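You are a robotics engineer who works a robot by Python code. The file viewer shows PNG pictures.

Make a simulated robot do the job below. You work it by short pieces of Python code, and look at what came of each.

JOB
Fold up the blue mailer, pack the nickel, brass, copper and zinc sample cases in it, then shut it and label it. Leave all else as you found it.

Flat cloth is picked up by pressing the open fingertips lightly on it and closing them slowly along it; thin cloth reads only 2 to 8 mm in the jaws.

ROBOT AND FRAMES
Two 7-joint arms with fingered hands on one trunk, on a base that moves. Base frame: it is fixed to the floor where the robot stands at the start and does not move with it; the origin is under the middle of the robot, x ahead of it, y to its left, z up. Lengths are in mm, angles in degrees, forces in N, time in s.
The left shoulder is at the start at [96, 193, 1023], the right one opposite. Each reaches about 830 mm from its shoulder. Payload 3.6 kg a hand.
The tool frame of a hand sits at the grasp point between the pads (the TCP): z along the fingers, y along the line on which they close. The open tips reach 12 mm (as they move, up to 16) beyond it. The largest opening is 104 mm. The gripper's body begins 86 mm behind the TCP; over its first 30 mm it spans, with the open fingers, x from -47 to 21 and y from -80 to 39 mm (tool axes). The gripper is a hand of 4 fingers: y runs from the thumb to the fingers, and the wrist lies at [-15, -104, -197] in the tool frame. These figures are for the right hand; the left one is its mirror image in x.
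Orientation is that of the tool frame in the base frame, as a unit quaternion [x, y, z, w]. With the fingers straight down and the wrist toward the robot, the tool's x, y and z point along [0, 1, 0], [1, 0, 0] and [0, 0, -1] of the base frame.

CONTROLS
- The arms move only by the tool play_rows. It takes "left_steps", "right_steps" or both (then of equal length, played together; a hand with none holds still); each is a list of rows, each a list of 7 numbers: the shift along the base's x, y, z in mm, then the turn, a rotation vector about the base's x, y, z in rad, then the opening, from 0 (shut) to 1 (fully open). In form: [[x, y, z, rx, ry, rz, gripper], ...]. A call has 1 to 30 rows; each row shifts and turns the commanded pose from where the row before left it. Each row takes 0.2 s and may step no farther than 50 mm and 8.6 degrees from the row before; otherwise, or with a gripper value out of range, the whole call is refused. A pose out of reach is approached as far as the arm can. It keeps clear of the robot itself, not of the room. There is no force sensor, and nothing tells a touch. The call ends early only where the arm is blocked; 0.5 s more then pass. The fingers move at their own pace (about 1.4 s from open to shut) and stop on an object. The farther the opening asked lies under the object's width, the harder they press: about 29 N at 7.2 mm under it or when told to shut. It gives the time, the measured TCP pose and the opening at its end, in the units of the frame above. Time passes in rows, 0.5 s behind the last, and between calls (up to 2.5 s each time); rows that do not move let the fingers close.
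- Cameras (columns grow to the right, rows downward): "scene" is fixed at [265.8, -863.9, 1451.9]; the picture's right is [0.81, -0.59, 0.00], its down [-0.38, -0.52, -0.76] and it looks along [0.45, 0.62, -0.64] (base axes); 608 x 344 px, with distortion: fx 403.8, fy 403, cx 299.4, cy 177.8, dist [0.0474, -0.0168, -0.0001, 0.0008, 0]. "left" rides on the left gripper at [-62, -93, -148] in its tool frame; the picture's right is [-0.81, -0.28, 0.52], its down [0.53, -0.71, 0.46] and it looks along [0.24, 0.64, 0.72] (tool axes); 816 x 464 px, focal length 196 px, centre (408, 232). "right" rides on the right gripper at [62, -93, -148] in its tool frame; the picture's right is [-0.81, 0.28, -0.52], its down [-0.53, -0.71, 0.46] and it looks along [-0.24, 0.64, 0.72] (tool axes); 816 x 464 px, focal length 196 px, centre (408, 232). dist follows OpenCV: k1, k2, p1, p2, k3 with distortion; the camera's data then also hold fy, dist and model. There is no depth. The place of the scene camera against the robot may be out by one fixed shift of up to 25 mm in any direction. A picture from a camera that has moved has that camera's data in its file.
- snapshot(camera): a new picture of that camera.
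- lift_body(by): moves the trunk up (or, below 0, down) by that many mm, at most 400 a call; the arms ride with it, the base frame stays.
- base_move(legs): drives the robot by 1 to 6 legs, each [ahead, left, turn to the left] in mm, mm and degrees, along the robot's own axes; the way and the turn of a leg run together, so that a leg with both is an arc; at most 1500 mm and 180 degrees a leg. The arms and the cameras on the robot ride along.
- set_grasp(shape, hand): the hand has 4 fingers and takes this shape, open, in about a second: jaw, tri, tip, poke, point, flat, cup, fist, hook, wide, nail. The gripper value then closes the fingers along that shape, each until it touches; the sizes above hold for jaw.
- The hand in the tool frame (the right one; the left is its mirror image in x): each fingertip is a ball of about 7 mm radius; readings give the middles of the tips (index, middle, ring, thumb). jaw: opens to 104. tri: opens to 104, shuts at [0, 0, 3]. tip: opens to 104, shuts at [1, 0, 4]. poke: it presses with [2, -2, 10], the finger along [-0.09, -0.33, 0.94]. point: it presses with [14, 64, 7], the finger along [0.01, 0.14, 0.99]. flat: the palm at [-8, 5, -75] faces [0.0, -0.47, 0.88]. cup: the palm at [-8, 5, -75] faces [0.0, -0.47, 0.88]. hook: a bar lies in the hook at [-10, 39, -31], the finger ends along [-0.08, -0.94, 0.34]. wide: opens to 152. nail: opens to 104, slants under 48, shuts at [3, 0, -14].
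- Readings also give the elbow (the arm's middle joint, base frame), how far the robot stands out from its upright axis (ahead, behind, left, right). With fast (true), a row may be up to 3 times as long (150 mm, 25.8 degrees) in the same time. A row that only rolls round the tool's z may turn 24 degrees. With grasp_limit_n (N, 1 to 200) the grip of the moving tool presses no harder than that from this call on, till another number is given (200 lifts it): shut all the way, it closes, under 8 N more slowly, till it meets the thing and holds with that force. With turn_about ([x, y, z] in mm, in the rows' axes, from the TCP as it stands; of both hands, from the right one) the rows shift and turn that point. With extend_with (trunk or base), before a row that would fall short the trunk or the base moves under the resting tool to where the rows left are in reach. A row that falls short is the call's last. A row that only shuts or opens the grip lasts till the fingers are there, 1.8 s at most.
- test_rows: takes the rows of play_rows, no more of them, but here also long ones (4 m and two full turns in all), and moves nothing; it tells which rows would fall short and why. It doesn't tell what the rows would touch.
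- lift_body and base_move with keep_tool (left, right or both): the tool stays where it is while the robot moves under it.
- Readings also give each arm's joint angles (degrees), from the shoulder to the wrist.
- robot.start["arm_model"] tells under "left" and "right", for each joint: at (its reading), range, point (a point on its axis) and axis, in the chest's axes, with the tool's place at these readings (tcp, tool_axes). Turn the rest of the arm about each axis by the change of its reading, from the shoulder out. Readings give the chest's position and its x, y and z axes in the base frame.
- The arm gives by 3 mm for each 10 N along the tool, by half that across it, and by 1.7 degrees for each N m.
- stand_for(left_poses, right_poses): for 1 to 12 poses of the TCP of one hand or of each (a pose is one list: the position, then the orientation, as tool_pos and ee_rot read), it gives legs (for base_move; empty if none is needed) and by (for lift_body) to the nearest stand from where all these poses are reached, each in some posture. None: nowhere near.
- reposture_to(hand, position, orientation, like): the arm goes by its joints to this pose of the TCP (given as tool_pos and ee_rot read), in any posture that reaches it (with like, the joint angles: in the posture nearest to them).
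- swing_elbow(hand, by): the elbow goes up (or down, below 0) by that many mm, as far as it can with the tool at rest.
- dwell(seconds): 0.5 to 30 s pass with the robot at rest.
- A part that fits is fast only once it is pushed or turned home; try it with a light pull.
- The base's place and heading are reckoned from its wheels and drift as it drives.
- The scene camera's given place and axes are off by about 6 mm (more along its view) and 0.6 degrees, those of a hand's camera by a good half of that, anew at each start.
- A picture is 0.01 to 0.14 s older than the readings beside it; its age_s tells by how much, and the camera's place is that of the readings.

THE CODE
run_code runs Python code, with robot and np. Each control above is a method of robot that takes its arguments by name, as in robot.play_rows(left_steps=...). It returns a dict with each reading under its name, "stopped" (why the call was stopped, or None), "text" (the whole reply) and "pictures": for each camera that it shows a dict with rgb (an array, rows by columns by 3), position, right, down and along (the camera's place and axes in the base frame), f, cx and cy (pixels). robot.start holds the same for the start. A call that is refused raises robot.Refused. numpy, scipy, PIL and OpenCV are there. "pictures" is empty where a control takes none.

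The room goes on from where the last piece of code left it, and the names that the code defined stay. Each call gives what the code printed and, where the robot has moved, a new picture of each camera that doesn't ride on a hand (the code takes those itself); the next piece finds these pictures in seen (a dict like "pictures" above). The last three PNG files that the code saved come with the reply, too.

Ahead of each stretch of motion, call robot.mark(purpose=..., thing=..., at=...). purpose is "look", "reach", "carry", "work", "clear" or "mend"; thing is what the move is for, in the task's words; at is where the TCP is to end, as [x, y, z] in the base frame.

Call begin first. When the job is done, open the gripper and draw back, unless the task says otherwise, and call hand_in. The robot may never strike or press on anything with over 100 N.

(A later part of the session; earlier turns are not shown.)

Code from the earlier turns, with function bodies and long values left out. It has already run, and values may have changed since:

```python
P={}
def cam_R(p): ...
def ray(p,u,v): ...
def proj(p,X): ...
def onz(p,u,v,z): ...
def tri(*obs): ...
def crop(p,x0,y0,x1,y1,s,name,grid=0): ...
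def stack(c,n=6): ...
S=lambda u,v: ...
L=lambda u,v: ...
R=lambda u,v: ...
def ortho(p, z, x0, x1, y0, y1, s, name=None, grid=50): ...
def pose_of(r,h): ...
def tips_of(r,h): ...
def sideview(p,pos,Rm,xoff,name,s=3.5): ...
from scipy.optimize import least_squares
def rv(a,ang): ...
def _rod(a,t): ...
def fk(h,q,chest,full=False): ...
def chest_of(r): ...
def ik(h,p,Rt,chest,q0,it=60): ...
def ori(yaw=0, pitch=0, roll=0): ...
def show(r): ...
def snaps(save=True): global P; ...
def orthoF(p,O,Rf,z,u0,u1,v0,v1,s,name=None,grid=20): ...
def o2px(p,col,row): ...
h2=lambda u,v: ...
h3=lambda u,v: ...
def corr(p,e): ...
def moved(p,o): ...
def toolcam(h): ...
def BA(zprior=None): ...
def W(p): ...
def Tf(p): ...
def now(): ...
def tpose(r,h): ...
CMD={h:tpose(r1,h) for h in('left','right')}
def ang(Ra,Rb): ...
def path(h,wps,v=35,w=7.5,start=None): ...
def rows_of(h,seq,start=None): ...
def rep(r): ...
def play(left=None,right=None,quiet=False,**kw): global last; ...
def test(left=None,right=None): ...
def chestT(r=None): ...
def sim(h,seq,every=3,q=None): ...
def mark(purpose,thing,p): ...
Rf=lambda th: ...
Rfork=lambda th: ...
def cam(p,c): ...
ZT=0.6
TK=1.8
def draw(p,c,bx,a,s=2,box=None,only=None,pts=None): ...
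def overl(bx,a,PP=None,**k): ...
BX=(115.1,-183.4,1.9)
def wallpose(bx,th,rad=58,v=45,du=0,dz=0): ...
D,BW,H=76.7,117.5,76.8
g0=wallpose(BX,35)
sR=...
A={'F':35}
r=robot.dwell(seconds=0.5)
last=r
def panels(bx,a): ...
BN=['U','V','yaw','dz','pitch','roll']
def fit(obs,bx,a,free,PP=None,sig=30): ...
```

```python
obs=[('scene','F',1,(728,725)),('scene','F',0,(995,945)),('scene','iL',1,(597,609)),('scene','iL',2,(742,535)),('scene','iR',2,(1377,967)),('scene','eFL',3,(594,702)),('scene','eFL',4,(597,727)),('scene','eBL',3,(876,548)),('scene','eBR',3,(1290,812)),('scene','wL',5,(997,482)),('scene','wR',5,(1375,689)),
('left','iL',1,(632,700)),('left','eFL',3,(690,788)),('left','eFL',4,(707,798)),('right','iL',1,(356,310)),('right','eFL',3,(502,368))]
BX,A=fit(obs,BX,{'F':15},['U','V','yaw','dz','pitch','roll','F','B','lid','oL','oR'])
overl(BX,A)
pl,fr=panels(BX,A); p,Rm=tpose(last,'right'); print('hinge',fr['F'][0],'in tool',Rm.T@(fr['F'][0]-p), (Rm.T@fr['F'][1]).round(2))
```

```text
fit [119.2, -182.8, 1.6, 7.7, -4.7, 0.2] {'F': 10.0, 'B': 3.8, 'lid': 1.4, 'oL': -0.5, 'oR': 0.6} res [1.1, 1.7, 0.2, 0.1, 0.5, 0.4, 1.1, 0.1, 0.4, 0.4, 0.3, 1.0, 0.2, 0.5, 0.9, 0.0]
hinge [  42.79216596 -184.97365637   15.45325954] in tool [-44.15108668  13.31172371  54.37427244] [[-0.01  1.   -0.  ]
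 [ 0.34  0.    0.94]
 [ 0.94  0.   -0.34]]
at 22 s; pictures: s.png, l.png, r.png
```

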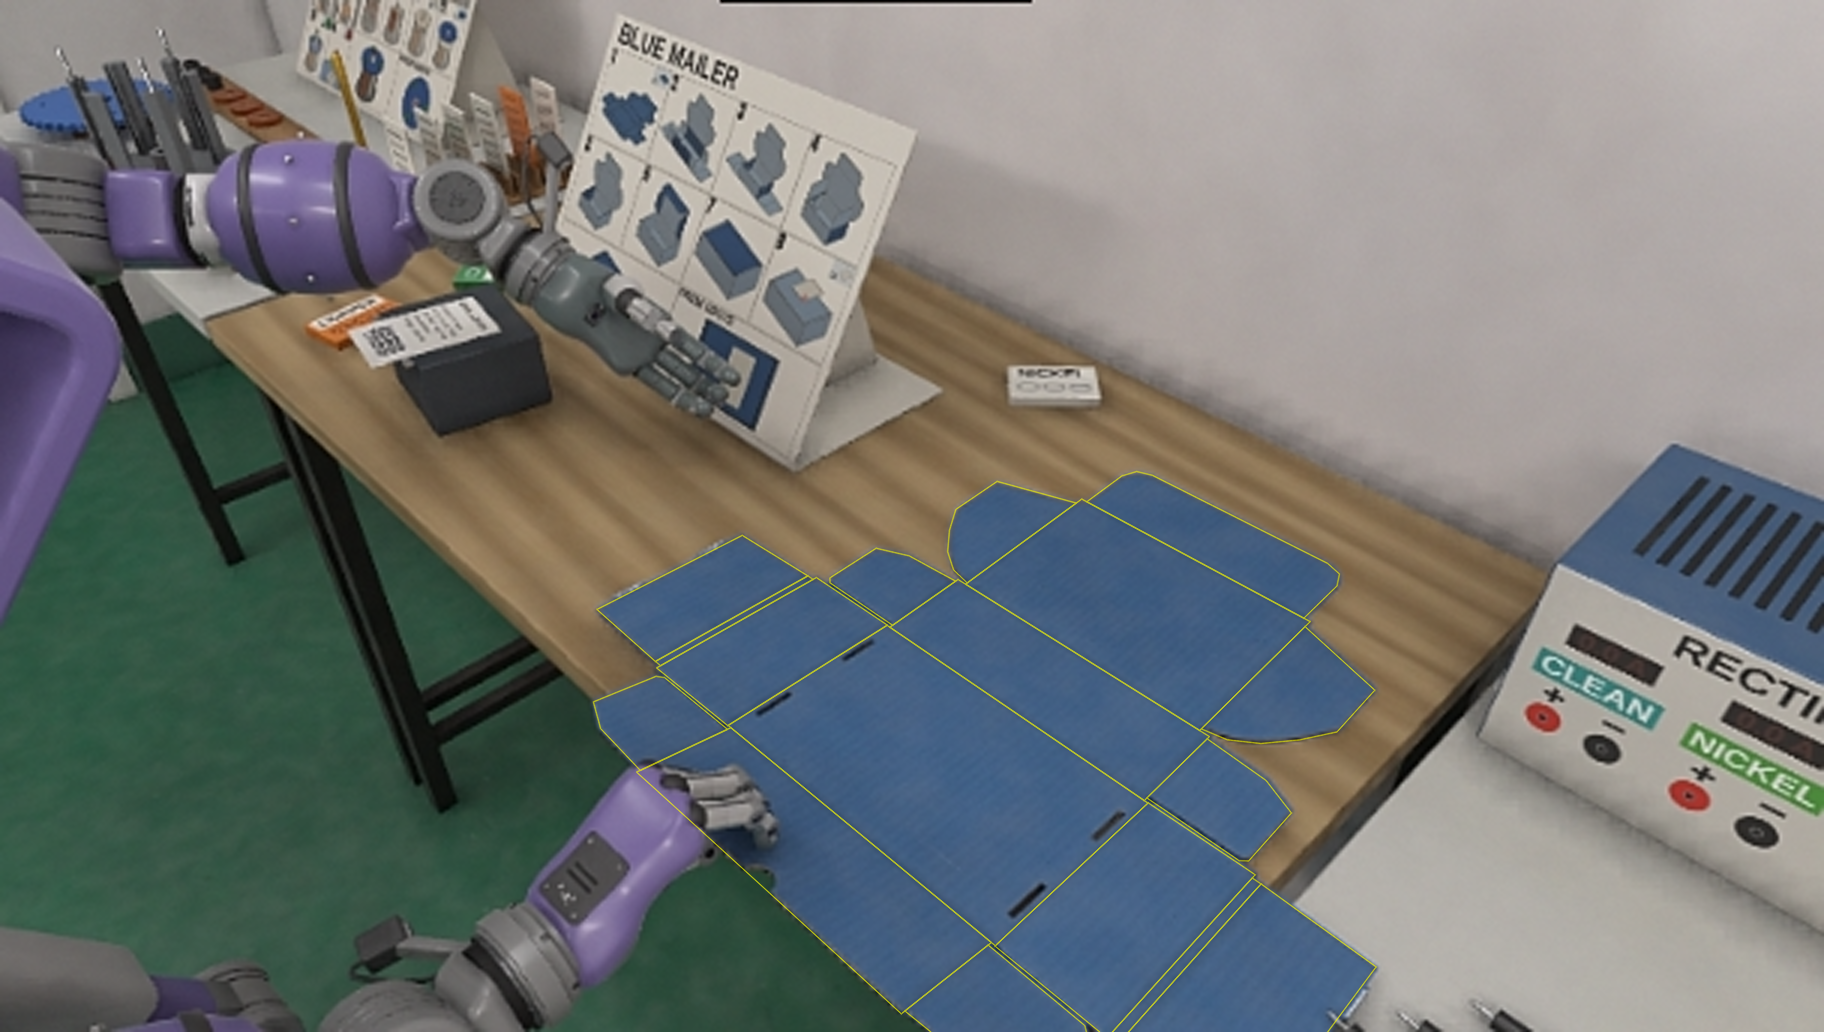

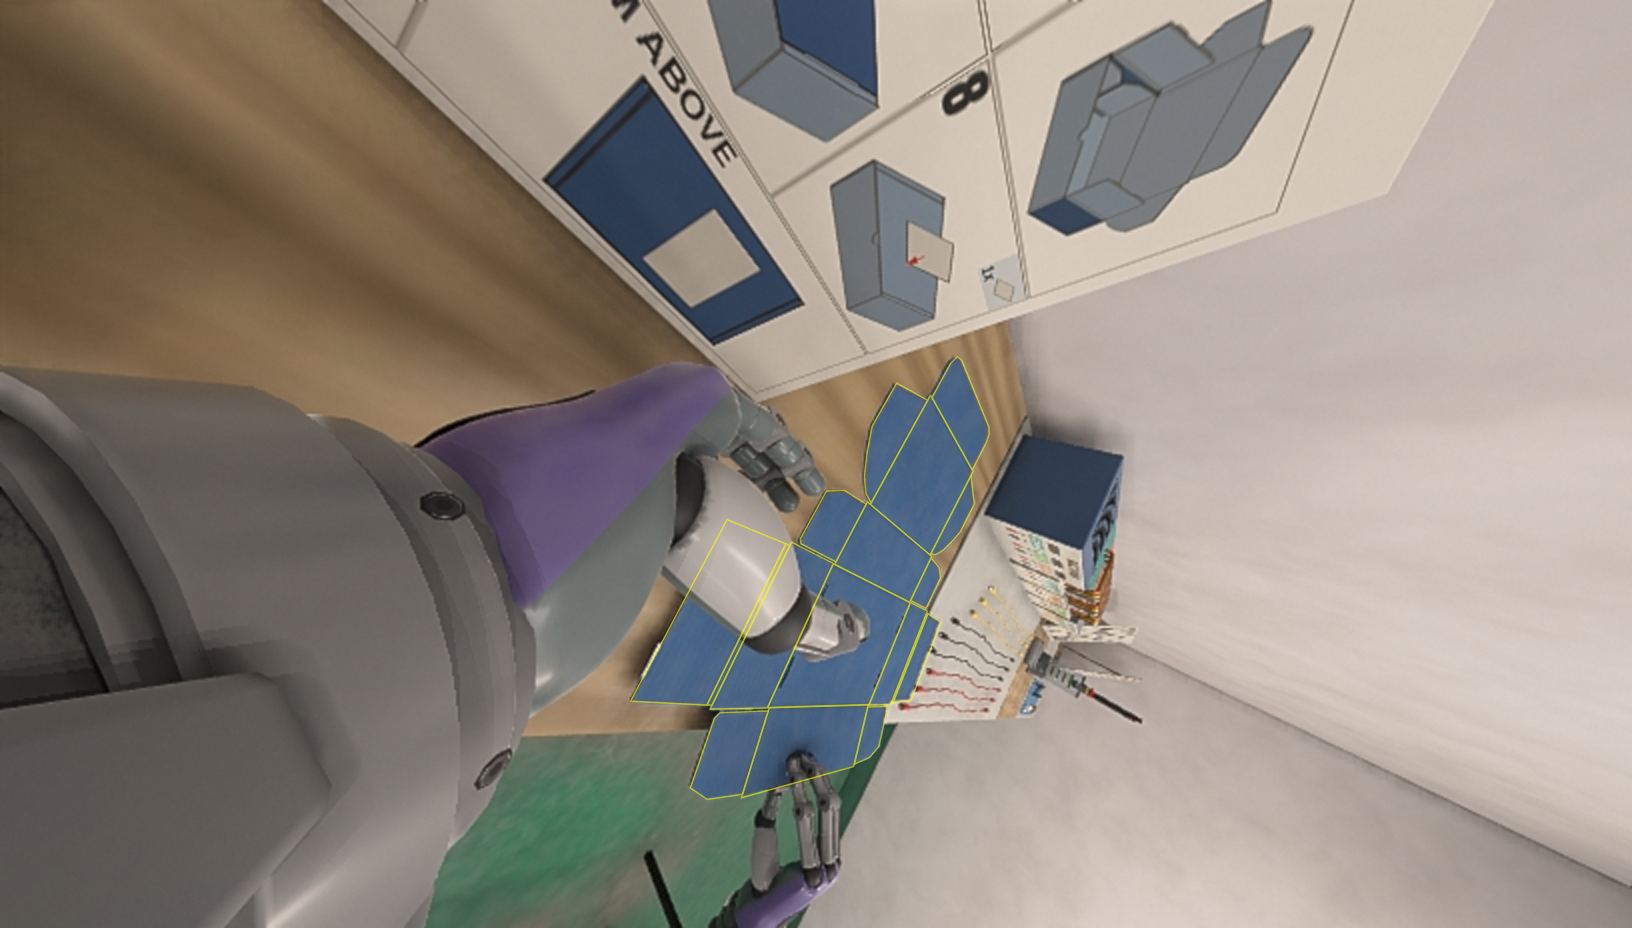

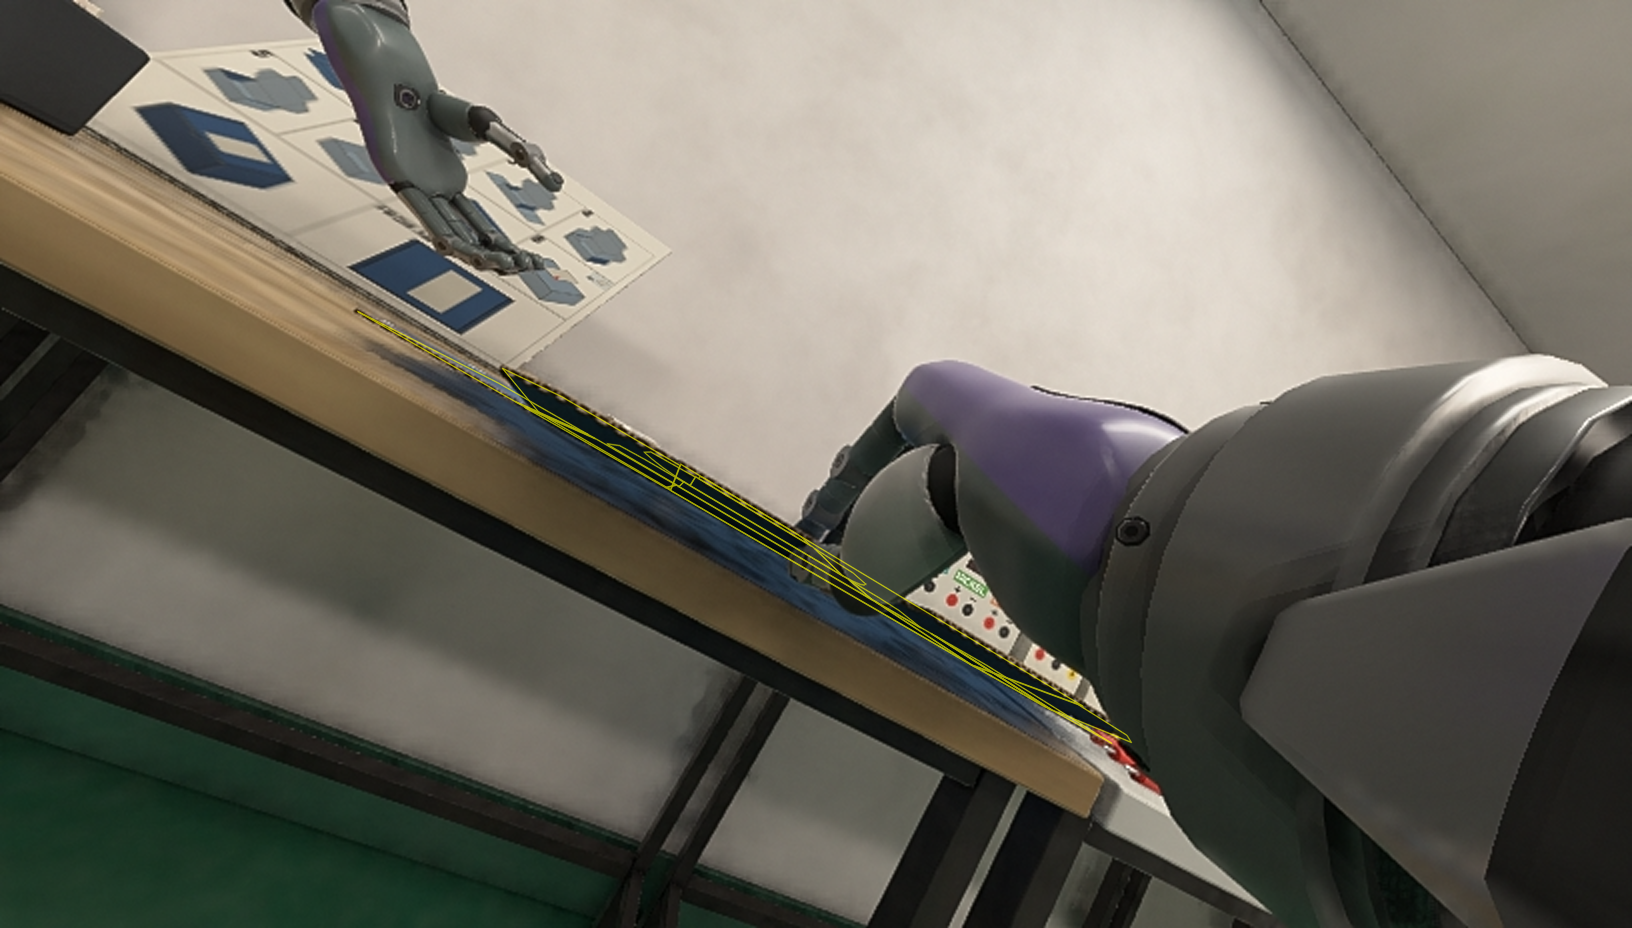

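```python
HT=np.array([-44.2,13.3,54.4])   # hinge middle in the right tool frame
def hp(hg,th,yaw=0,ht=None):
    Rm=ori(yaw,69.7-th); return np.array(hg,float)-Rm@(HT if ht is None else ht)-[0,0,.8],Rm
h0=np.array([42.8,-185,15.5]); h1=np.array([-40,-65,3.5])
seq=[]
for t in np.linspace(0,1,15)[1:]:
    e=t*t*(3-2*t); p,Rm=hp(h0+(h1-h0)*e,14.7+(90-14.7)*t,1.9-1.6*e); seq.append((p,Rm,0))
seq2=[(*hp(h1-[0,0,1],th,.3),0) for th in np.linspace(90,125,7)[1:]]
sim('right',seq+seq2); test(right=seq+seq2)
```

```text
right 0 [ -10. -141.   40.] [-20, 12, 10, 118, -17, 11, 32] e 0 0 mg 26 el [-501. -135.  179.] wr [-227. -163.   88.]
   right 3 [ -16. -118.   50.] [-21, 24, 3, 133, -14, -21, 36] e 0 0 mg 11 el [-492. -196.  197.] wr [-211. -139.  157.]
   right 6 [-28. -81.  57.] [-11, 32, -8, 143, -7, -53, 34] e 0 0 mg 1 el [-444. -228.  185.] wr [-187.  -99.  214.]
   right 9 [-39. -45.  59.] [7, 29, -18, 144, 2, -85, 32] e 7 1 mg 0 el [-369. -215.  150.] wr [-144.  -62.  250.]
   right 12 [-38. -23.  59.] [30, 35, -32, 138, 20, -103, 46] e 0 0 mg 6 el [-262. -240.  164.] wr [-88. -38. 276.]
   right 15 [-23. -21.  55.] [68, 48, -66, 122, 55, -93, 65] e 0 0 mg 22 el [-149. -288.  268.] wr [ -7. -36. 277.]
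   right 18 [ -8. -21.  47.] [88, 42, -87, 102, 79, -86, 58] e 0 0 mg 29 el [ -92. -264.  316.] wr [ 75. -35. 255.]
   right 19 [ -3. -21.  44.] [90, 39, -90, 94, 86, -87, 53] e 0 0 mg 28 el [ -78. -250.  319.] wr [100. -35. 242.]
TEST: right hand would fall short: row 8, 9, 10 (row 8: joint 4 at its end (1 is at the shoulder); short by 8.0 mm and 3.0 degrees; another posture of the arm reaches the last pose; with extend_with the robot looks for a place from which the rows are in reach)
right fingertips at the last pose, as now bent (base frame): [[442.0, -301.0, 843.0], [444.0, -318.0, 842.0], [449.0, -333.0, 845.0], [436.0, -307.0, 854.0]]
at 22 s; pictures: scene
```

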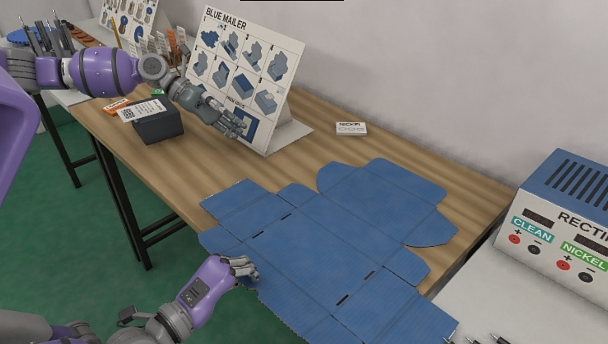

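```python
ss=lambda t:(lambda x:x*x*(3-2*x))(float(np.clip(t,0,1)))
seq=[]
for t in np.linspace(0,1,23)[1:]:
    th=14.7+(100-14.7)*min(1,t/.62); e=ss((t-.4)/.6)
    hg=h0+(h1-h0)*[e,e,ss(t/.3)*.9+.1*e]; p,Rm=hp(hg,th,1.9-1.6*e); seq.append((p,Rm,0))
sim('right',seq); test(right=seq)
mark('work','blue mailer front wall',seq[-1][0])
r=play(right=seq[:13]); snaps(False); BX=[112,-170,1.4,1,-.5,0]; A={'F':95}; overl(BX,A); print(r['right_fingertips'])
```

```text
right 0 [  -8. -142.   40.] [-19, 13, 10, 119, -17, 10, 33] e 0 0 mg 25 el [-499. -140.  180.] wr [-225. -165.   91.]
   right 3 [   3. -142.   48.] [-17, 33, 3, 131, -9, -26, 39] e 0 0 mg 13 el [-463. -240.  204.] wr [-186. -163.  167.]
   right 6 [  18. -142.   55.] [0, 50, -5, 134, 13, -55, 41] e 0 0 mg 10 el [-372. -307.  226.] wr [-123. -161.  228.]
   right 9 [  33. -138.   60.] [28, 57, -22, 127, 36, -75, 40] e 0 0 mg 17 el [-276. -326.  246.] wr [ -44. -156.  269.]
   right 12 [  34. -112.   58.] [59, 55, -49, 115, 54, -87, 45] e 0 0 mg 28 el [-190. -317.  274.] wr [  28. -127.  281.]
   right 15 [ 11. -72.  57.] [75, 55, -71, 117, 60, -84, 57] e 0 0 mg 27 el [-157. -315.  305.] wr [ 21. -87. 280.]
   right 18 [-14. -36.  57.] [82, 53, -82, 122, 59, -83, 68] e 0 0 mg 22 el [-137. -306.  316.] wr [ -4. -51. 279.]
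   right 21 [-24. -21.  56.] [85, 51, -87, 124, 58, -82, 73] e 0 0 mg 20 el [-126. -300.  321.] wr [-15. -36. 279.]
TEST: every row is in reach
right fingertips at the last pose, as now bent (base frame): [[421.0, -304.0, 855.0], [424.0, -321.0, 854.0], [428.0, -337.0, 858.0], [411.0, -311.0, 862.0]]
t 25.6 stopped: None
  left [200.5 153.9 136.2] err [ 0.5 -1.1  1.2] 0.2deg w 56.4 jaw q [64, 40, -52, 85, 99, -41, 85]
    tips [[226.5, 149.9, 110.7], [212.4, 150.8, 100.6], [198.8, 153.7, 91.9], [179.8, 150.8, 165.5]]
  right [  33.9 -112.2   57.9] err [-0.1 -0.4 -0.4] 0.3deg w 0.5 jaw q [44, 43, -26, 115, 44, -99, 33]
    tips [[31.5, -107.6, 57.0], [31.5, -123.7, 57.6], [31.4, -139.3, 61.0], [21.4, -111.6, 63.6]]
  text: ["right joints allow a turn about the tool's z of: [140.0, -190.0]"]
[[4.7, -1.7, 1.8], [-11.4, -2.3, 1.5], [-27.0, -4.3, -1.2], [0.9, -13.7, 0.4]]
at 26 s; pictures: scene, s.png, l.png, r.png
```

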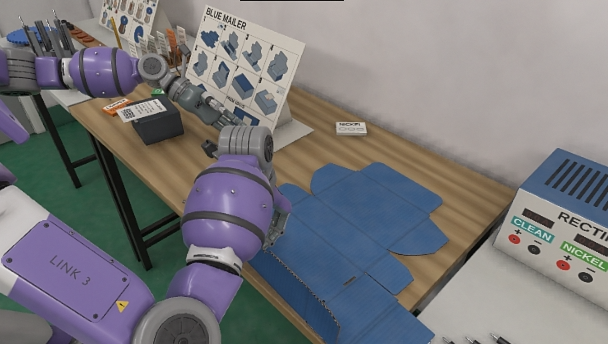

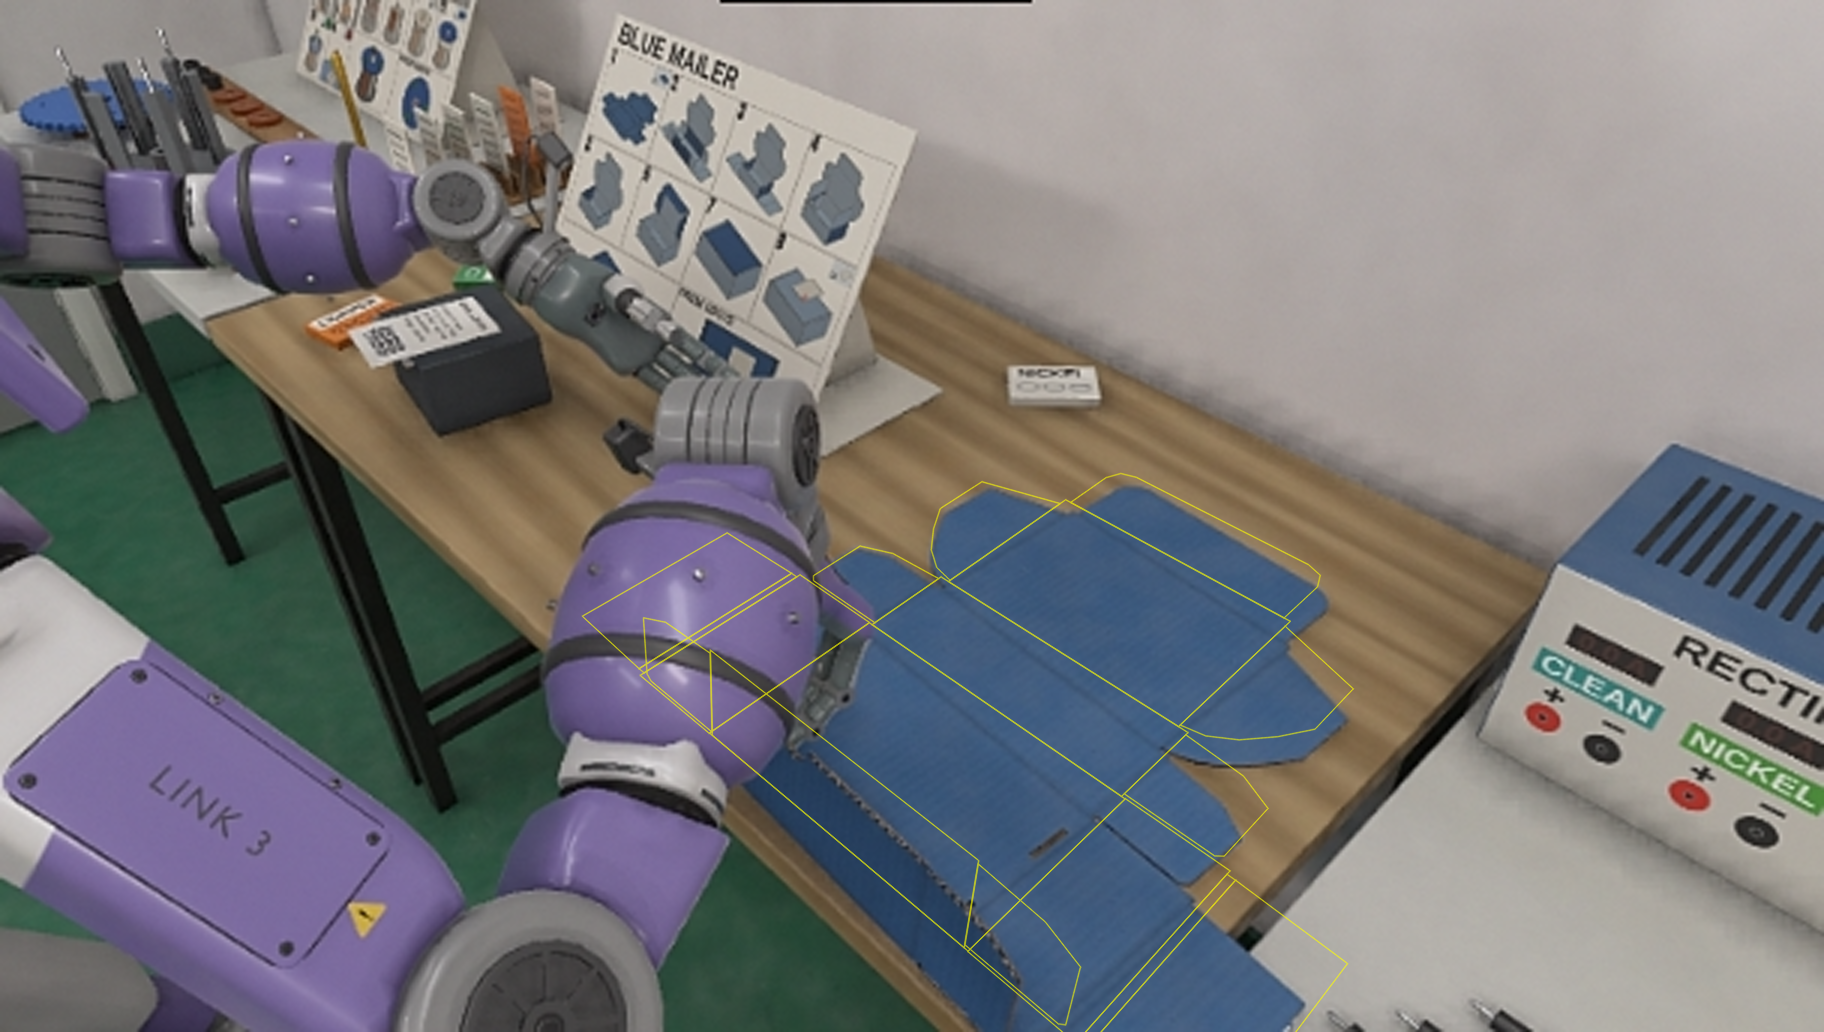

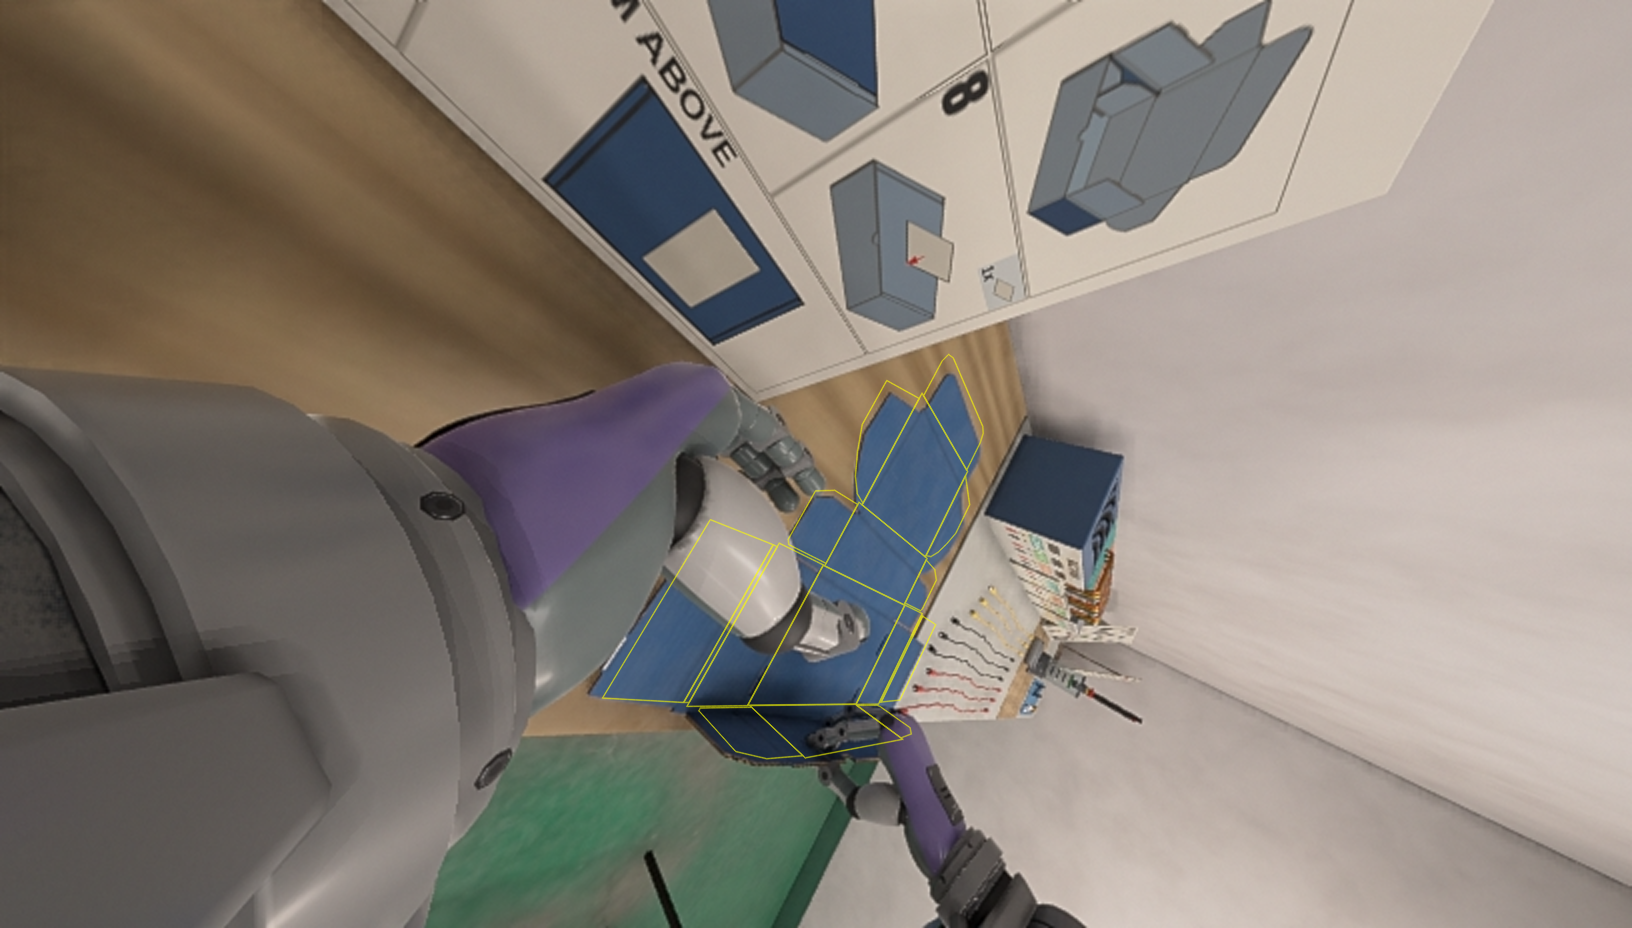

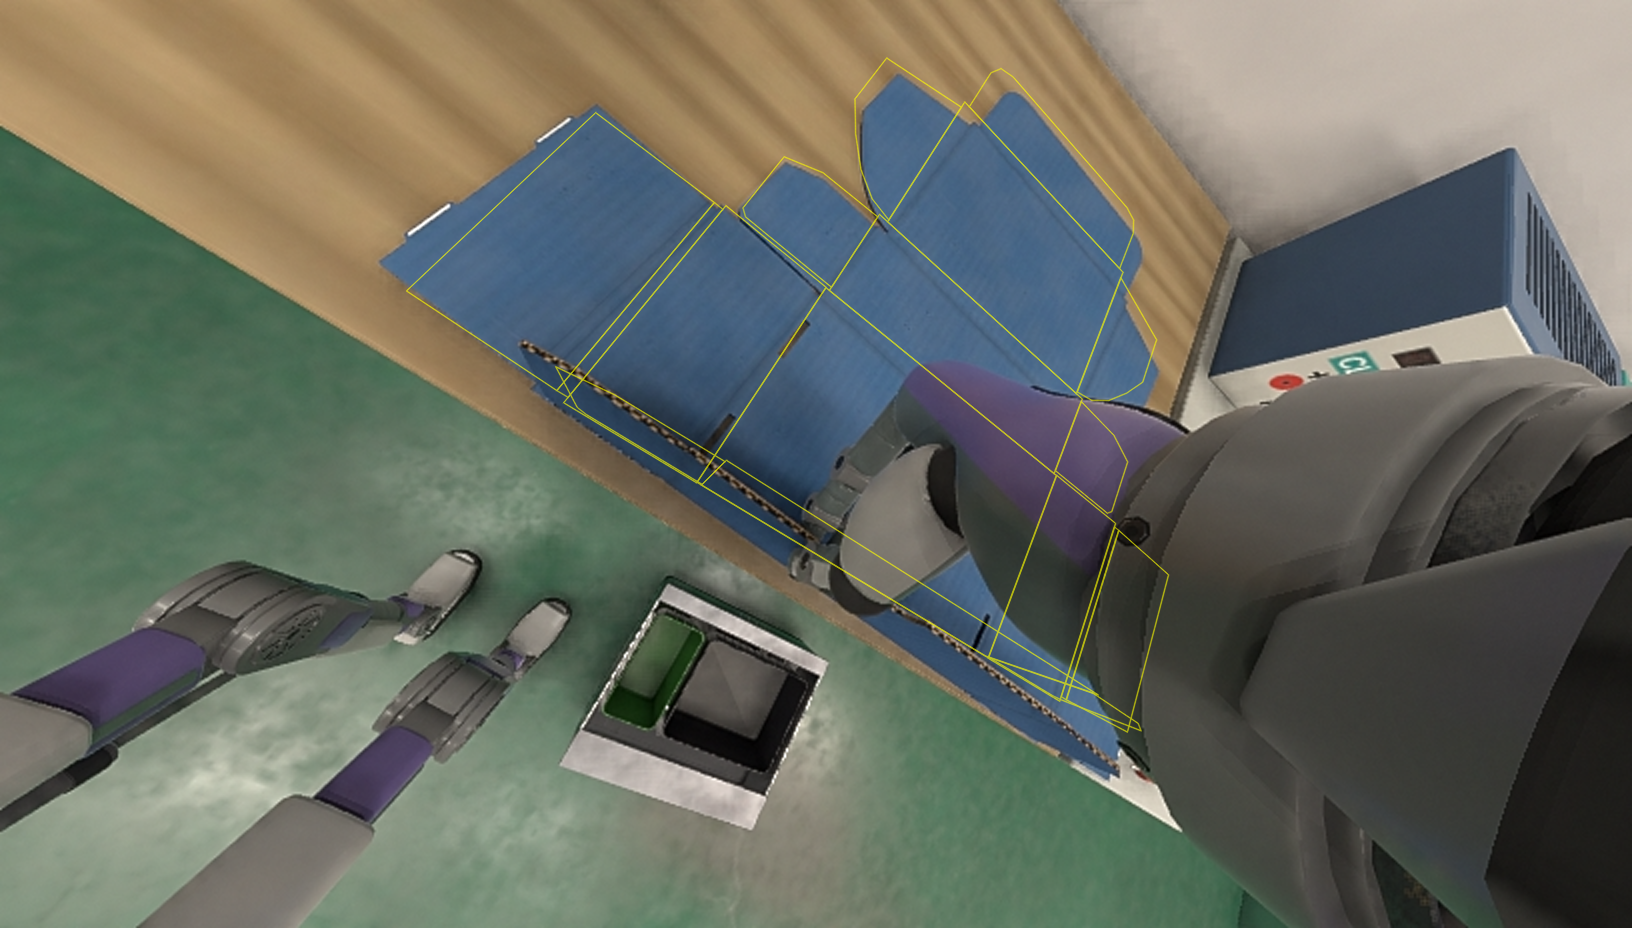

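```python
obs=[('scene','iR',2,(1306,1005)),('scene','eBR',3,(1240,836)),('scene','wL',5,(993,489)),('scene','wR',5,(1348,718)),('scene','eFR',3,(1022,985)),('scene','B',0,(1097,817)),
('left','iL',1,(589,692)),('right','iL',1,(380,262)),('right','iL',2,(597,104)),('right','eBL',3,(789,159)),('right','wL',5,(897,73)),('right','eFL',3,(522,344)),('right','oL',1,(530,384)),('right','eFR',3,(1116,768))]
BX,A=fit(obs,BX,A,['U','V','yaw','dz','pitch','roll','F','B'])
overl(BX,A)
pl,fr=panels(BX,A); p,Rm=tpose(last,'right'); print('hinge',fr['F'][0],'in tool',Rm.T@(fr['F'][0]-p), (Rm.T@fr['F'][1]).round(2))
```

```text
fit [95.5, -161.8, -3.0, 1.6, -1.2, 0.2] {'F': 96.8, 'B': 1.0} res [0.5, 1.3, 1.1, 0.8, 0.9, 1.2, 0.2, 0.6, 0.5, 2.2, 0.6, 1.0, 2.5, 1.1]
hinge [  18.94652254 -157.83423273    4.66319158] in tool [-45.02964549   8.90500294  55.09853392] [[ 0.02  1.   -0.08]
 [ 0.31  0.07  0.95]
 [ 0.95 -0.04 -0.31]]
at 26 s; pictures: s.png, l.png, r.png
```

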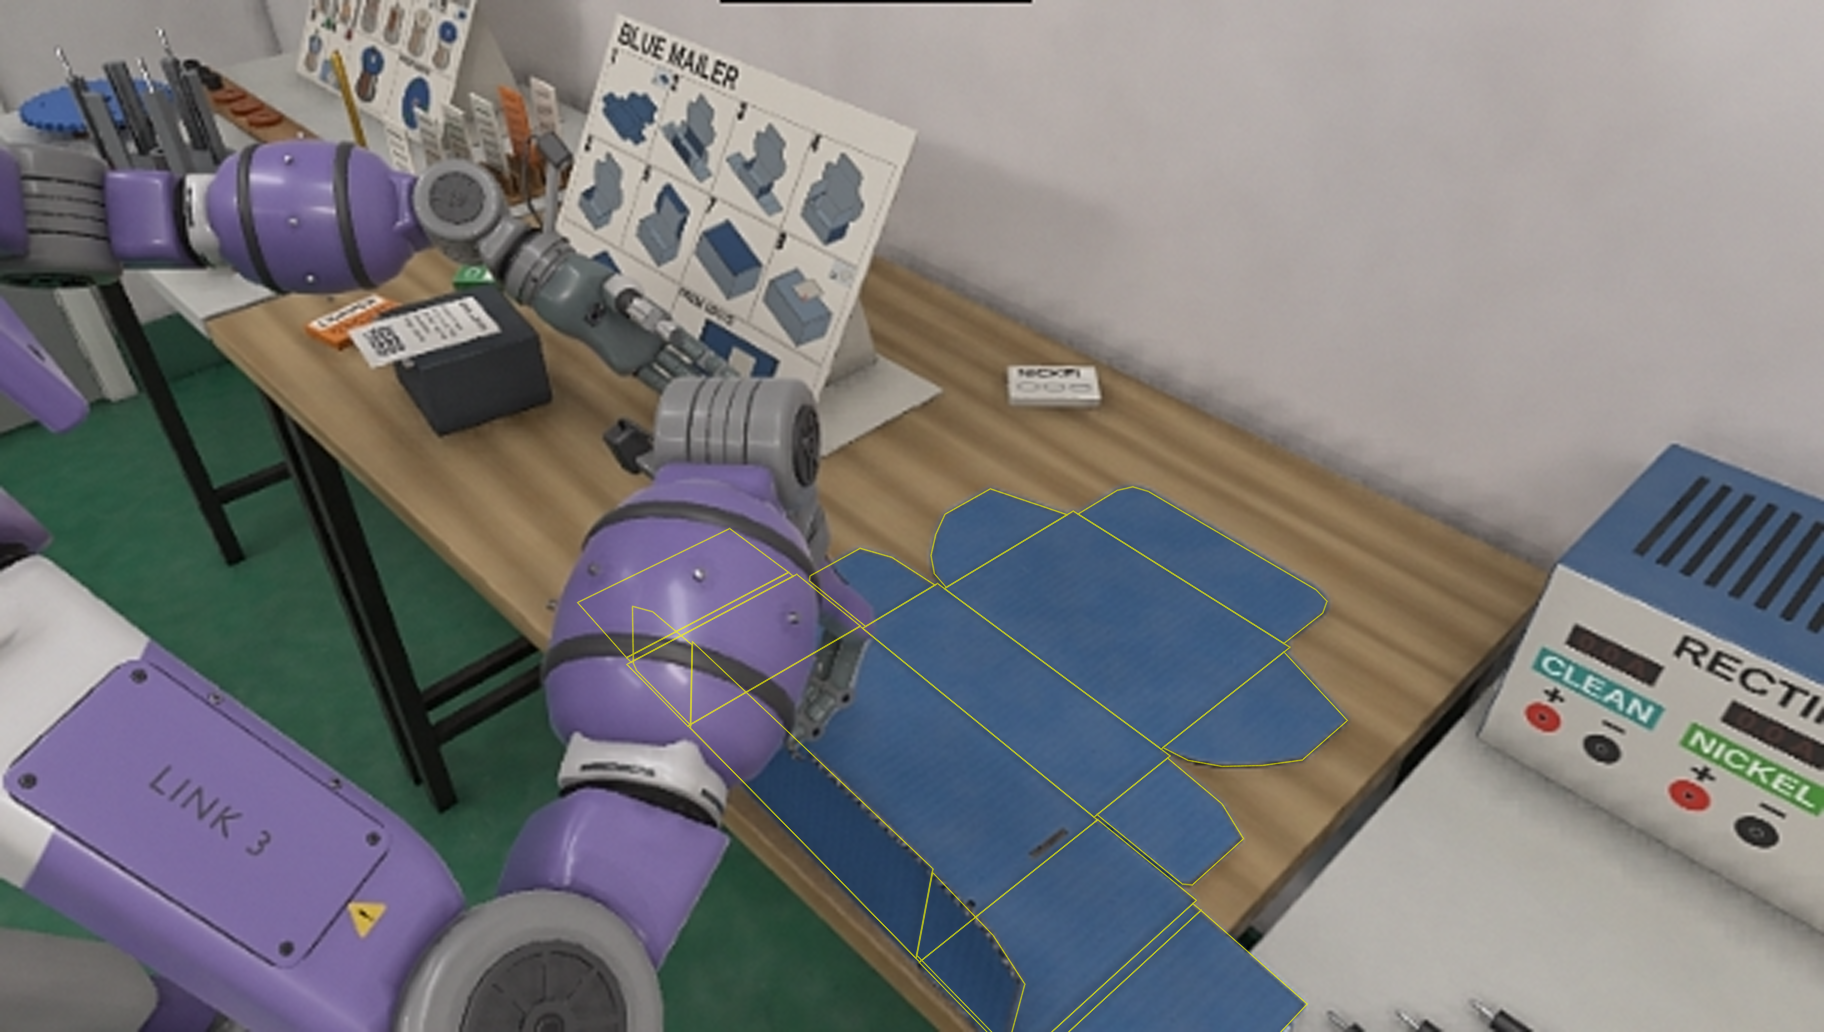

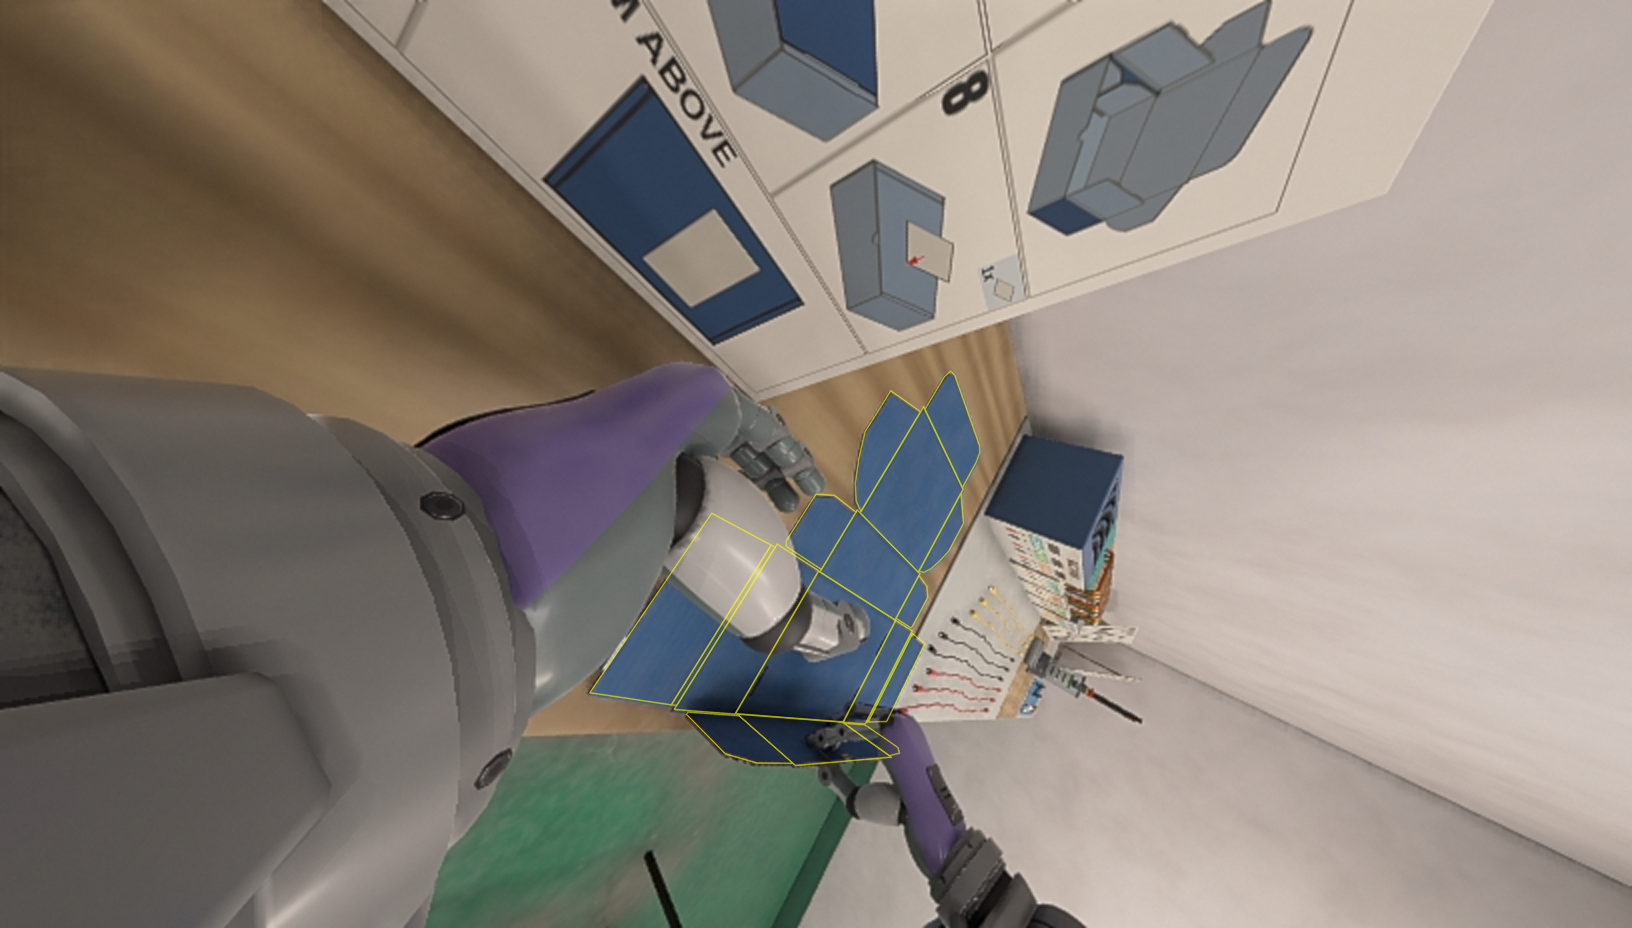

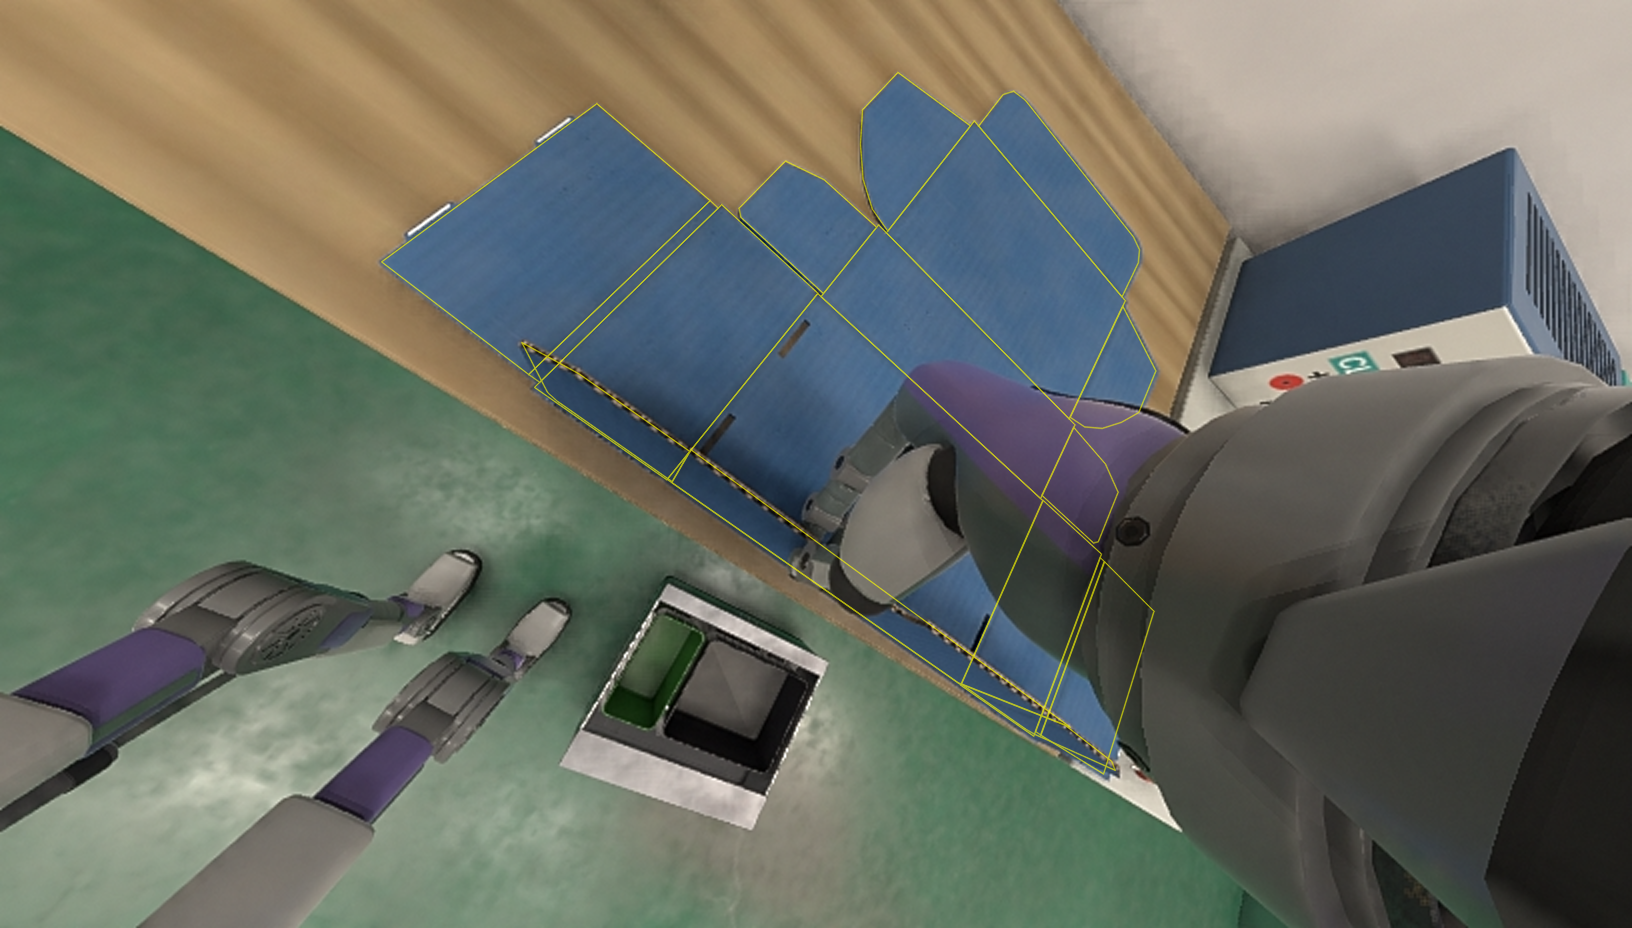

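```python
hg0=fr['F'][0].copy(); p0,Ra=CMD['right']; loc=Ra.T@(hg0-p0)
seq=[]
for t in np.linspace(0,1,10)[1:]:
    e=ss(t); Rm=ori(1.5+5.5*e,-27-3*e); hg=hg0+(np.array([-40,-65,3.8])-hg0)*e
    # the blank keeps about its yaw: hold the grip point's offset along the wall fixed
    off=Ra@loc; off=rv([0,0,1],3*e)@rv([0,1,0],3*e)@off
    seq.append((hg-off,Rm,0))
print(ang(Ra,ori(1.5,-27))); test(right=seq)
mark('carry','blue mailer',seq[-1][0])
r=play(right=seq); snaps(False); BX=[36.7,-65,0,1,-.5,0]; A={'F':100}; overl(BX,A); print(r['right_fingertips'])
```

```text
0.7025549045021424
TEST: every row is in reach
right fingertips at the last pose, as now bent (base frame): [[419.0, -303.0, 855.0], [424.0, -320.0, 856.0], [428.0, -334.0, 860.0], [411.0, -310.0, 862.0]]
t 27.9 stopped: None
  left [200.6 153.8 136.3] err [ 0.6 -1.2  1.3] 0.2deg w 56.4 jaw q [64, 40, -52, 85, 99, -41, 85]
    tips [[226.6, 149.8, 110.8], [212.5, 150.7, 100.7], [198.9, 153.6, 92.0], [179.9, 150.7, 165.6]]
  right [-25.8 -18.9  56.1] err [-1.2 -0.9 -0.5] 0.5deg w 1.4 jaw q [51, 40, -46, 124, 44, -104, 50]
    tips [[-28.7, -14.5, 55.4], [-27.7, -28.9, 55.3], [-25.8, -46.1, 59.4], [-38.0, -19.4, 62.6]]
  text: ["right joints allow a turn about the tool's z of: [130.0, -210.0]"]
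[[4.7, -1.7, 1.8], [-9.7, -2.2, 2.2], [-27.0, -4.3, -1.2], [0.9, -13.7, 0.4]]
at 28 s; pictures: scene, s.png, l.png, r.png
```

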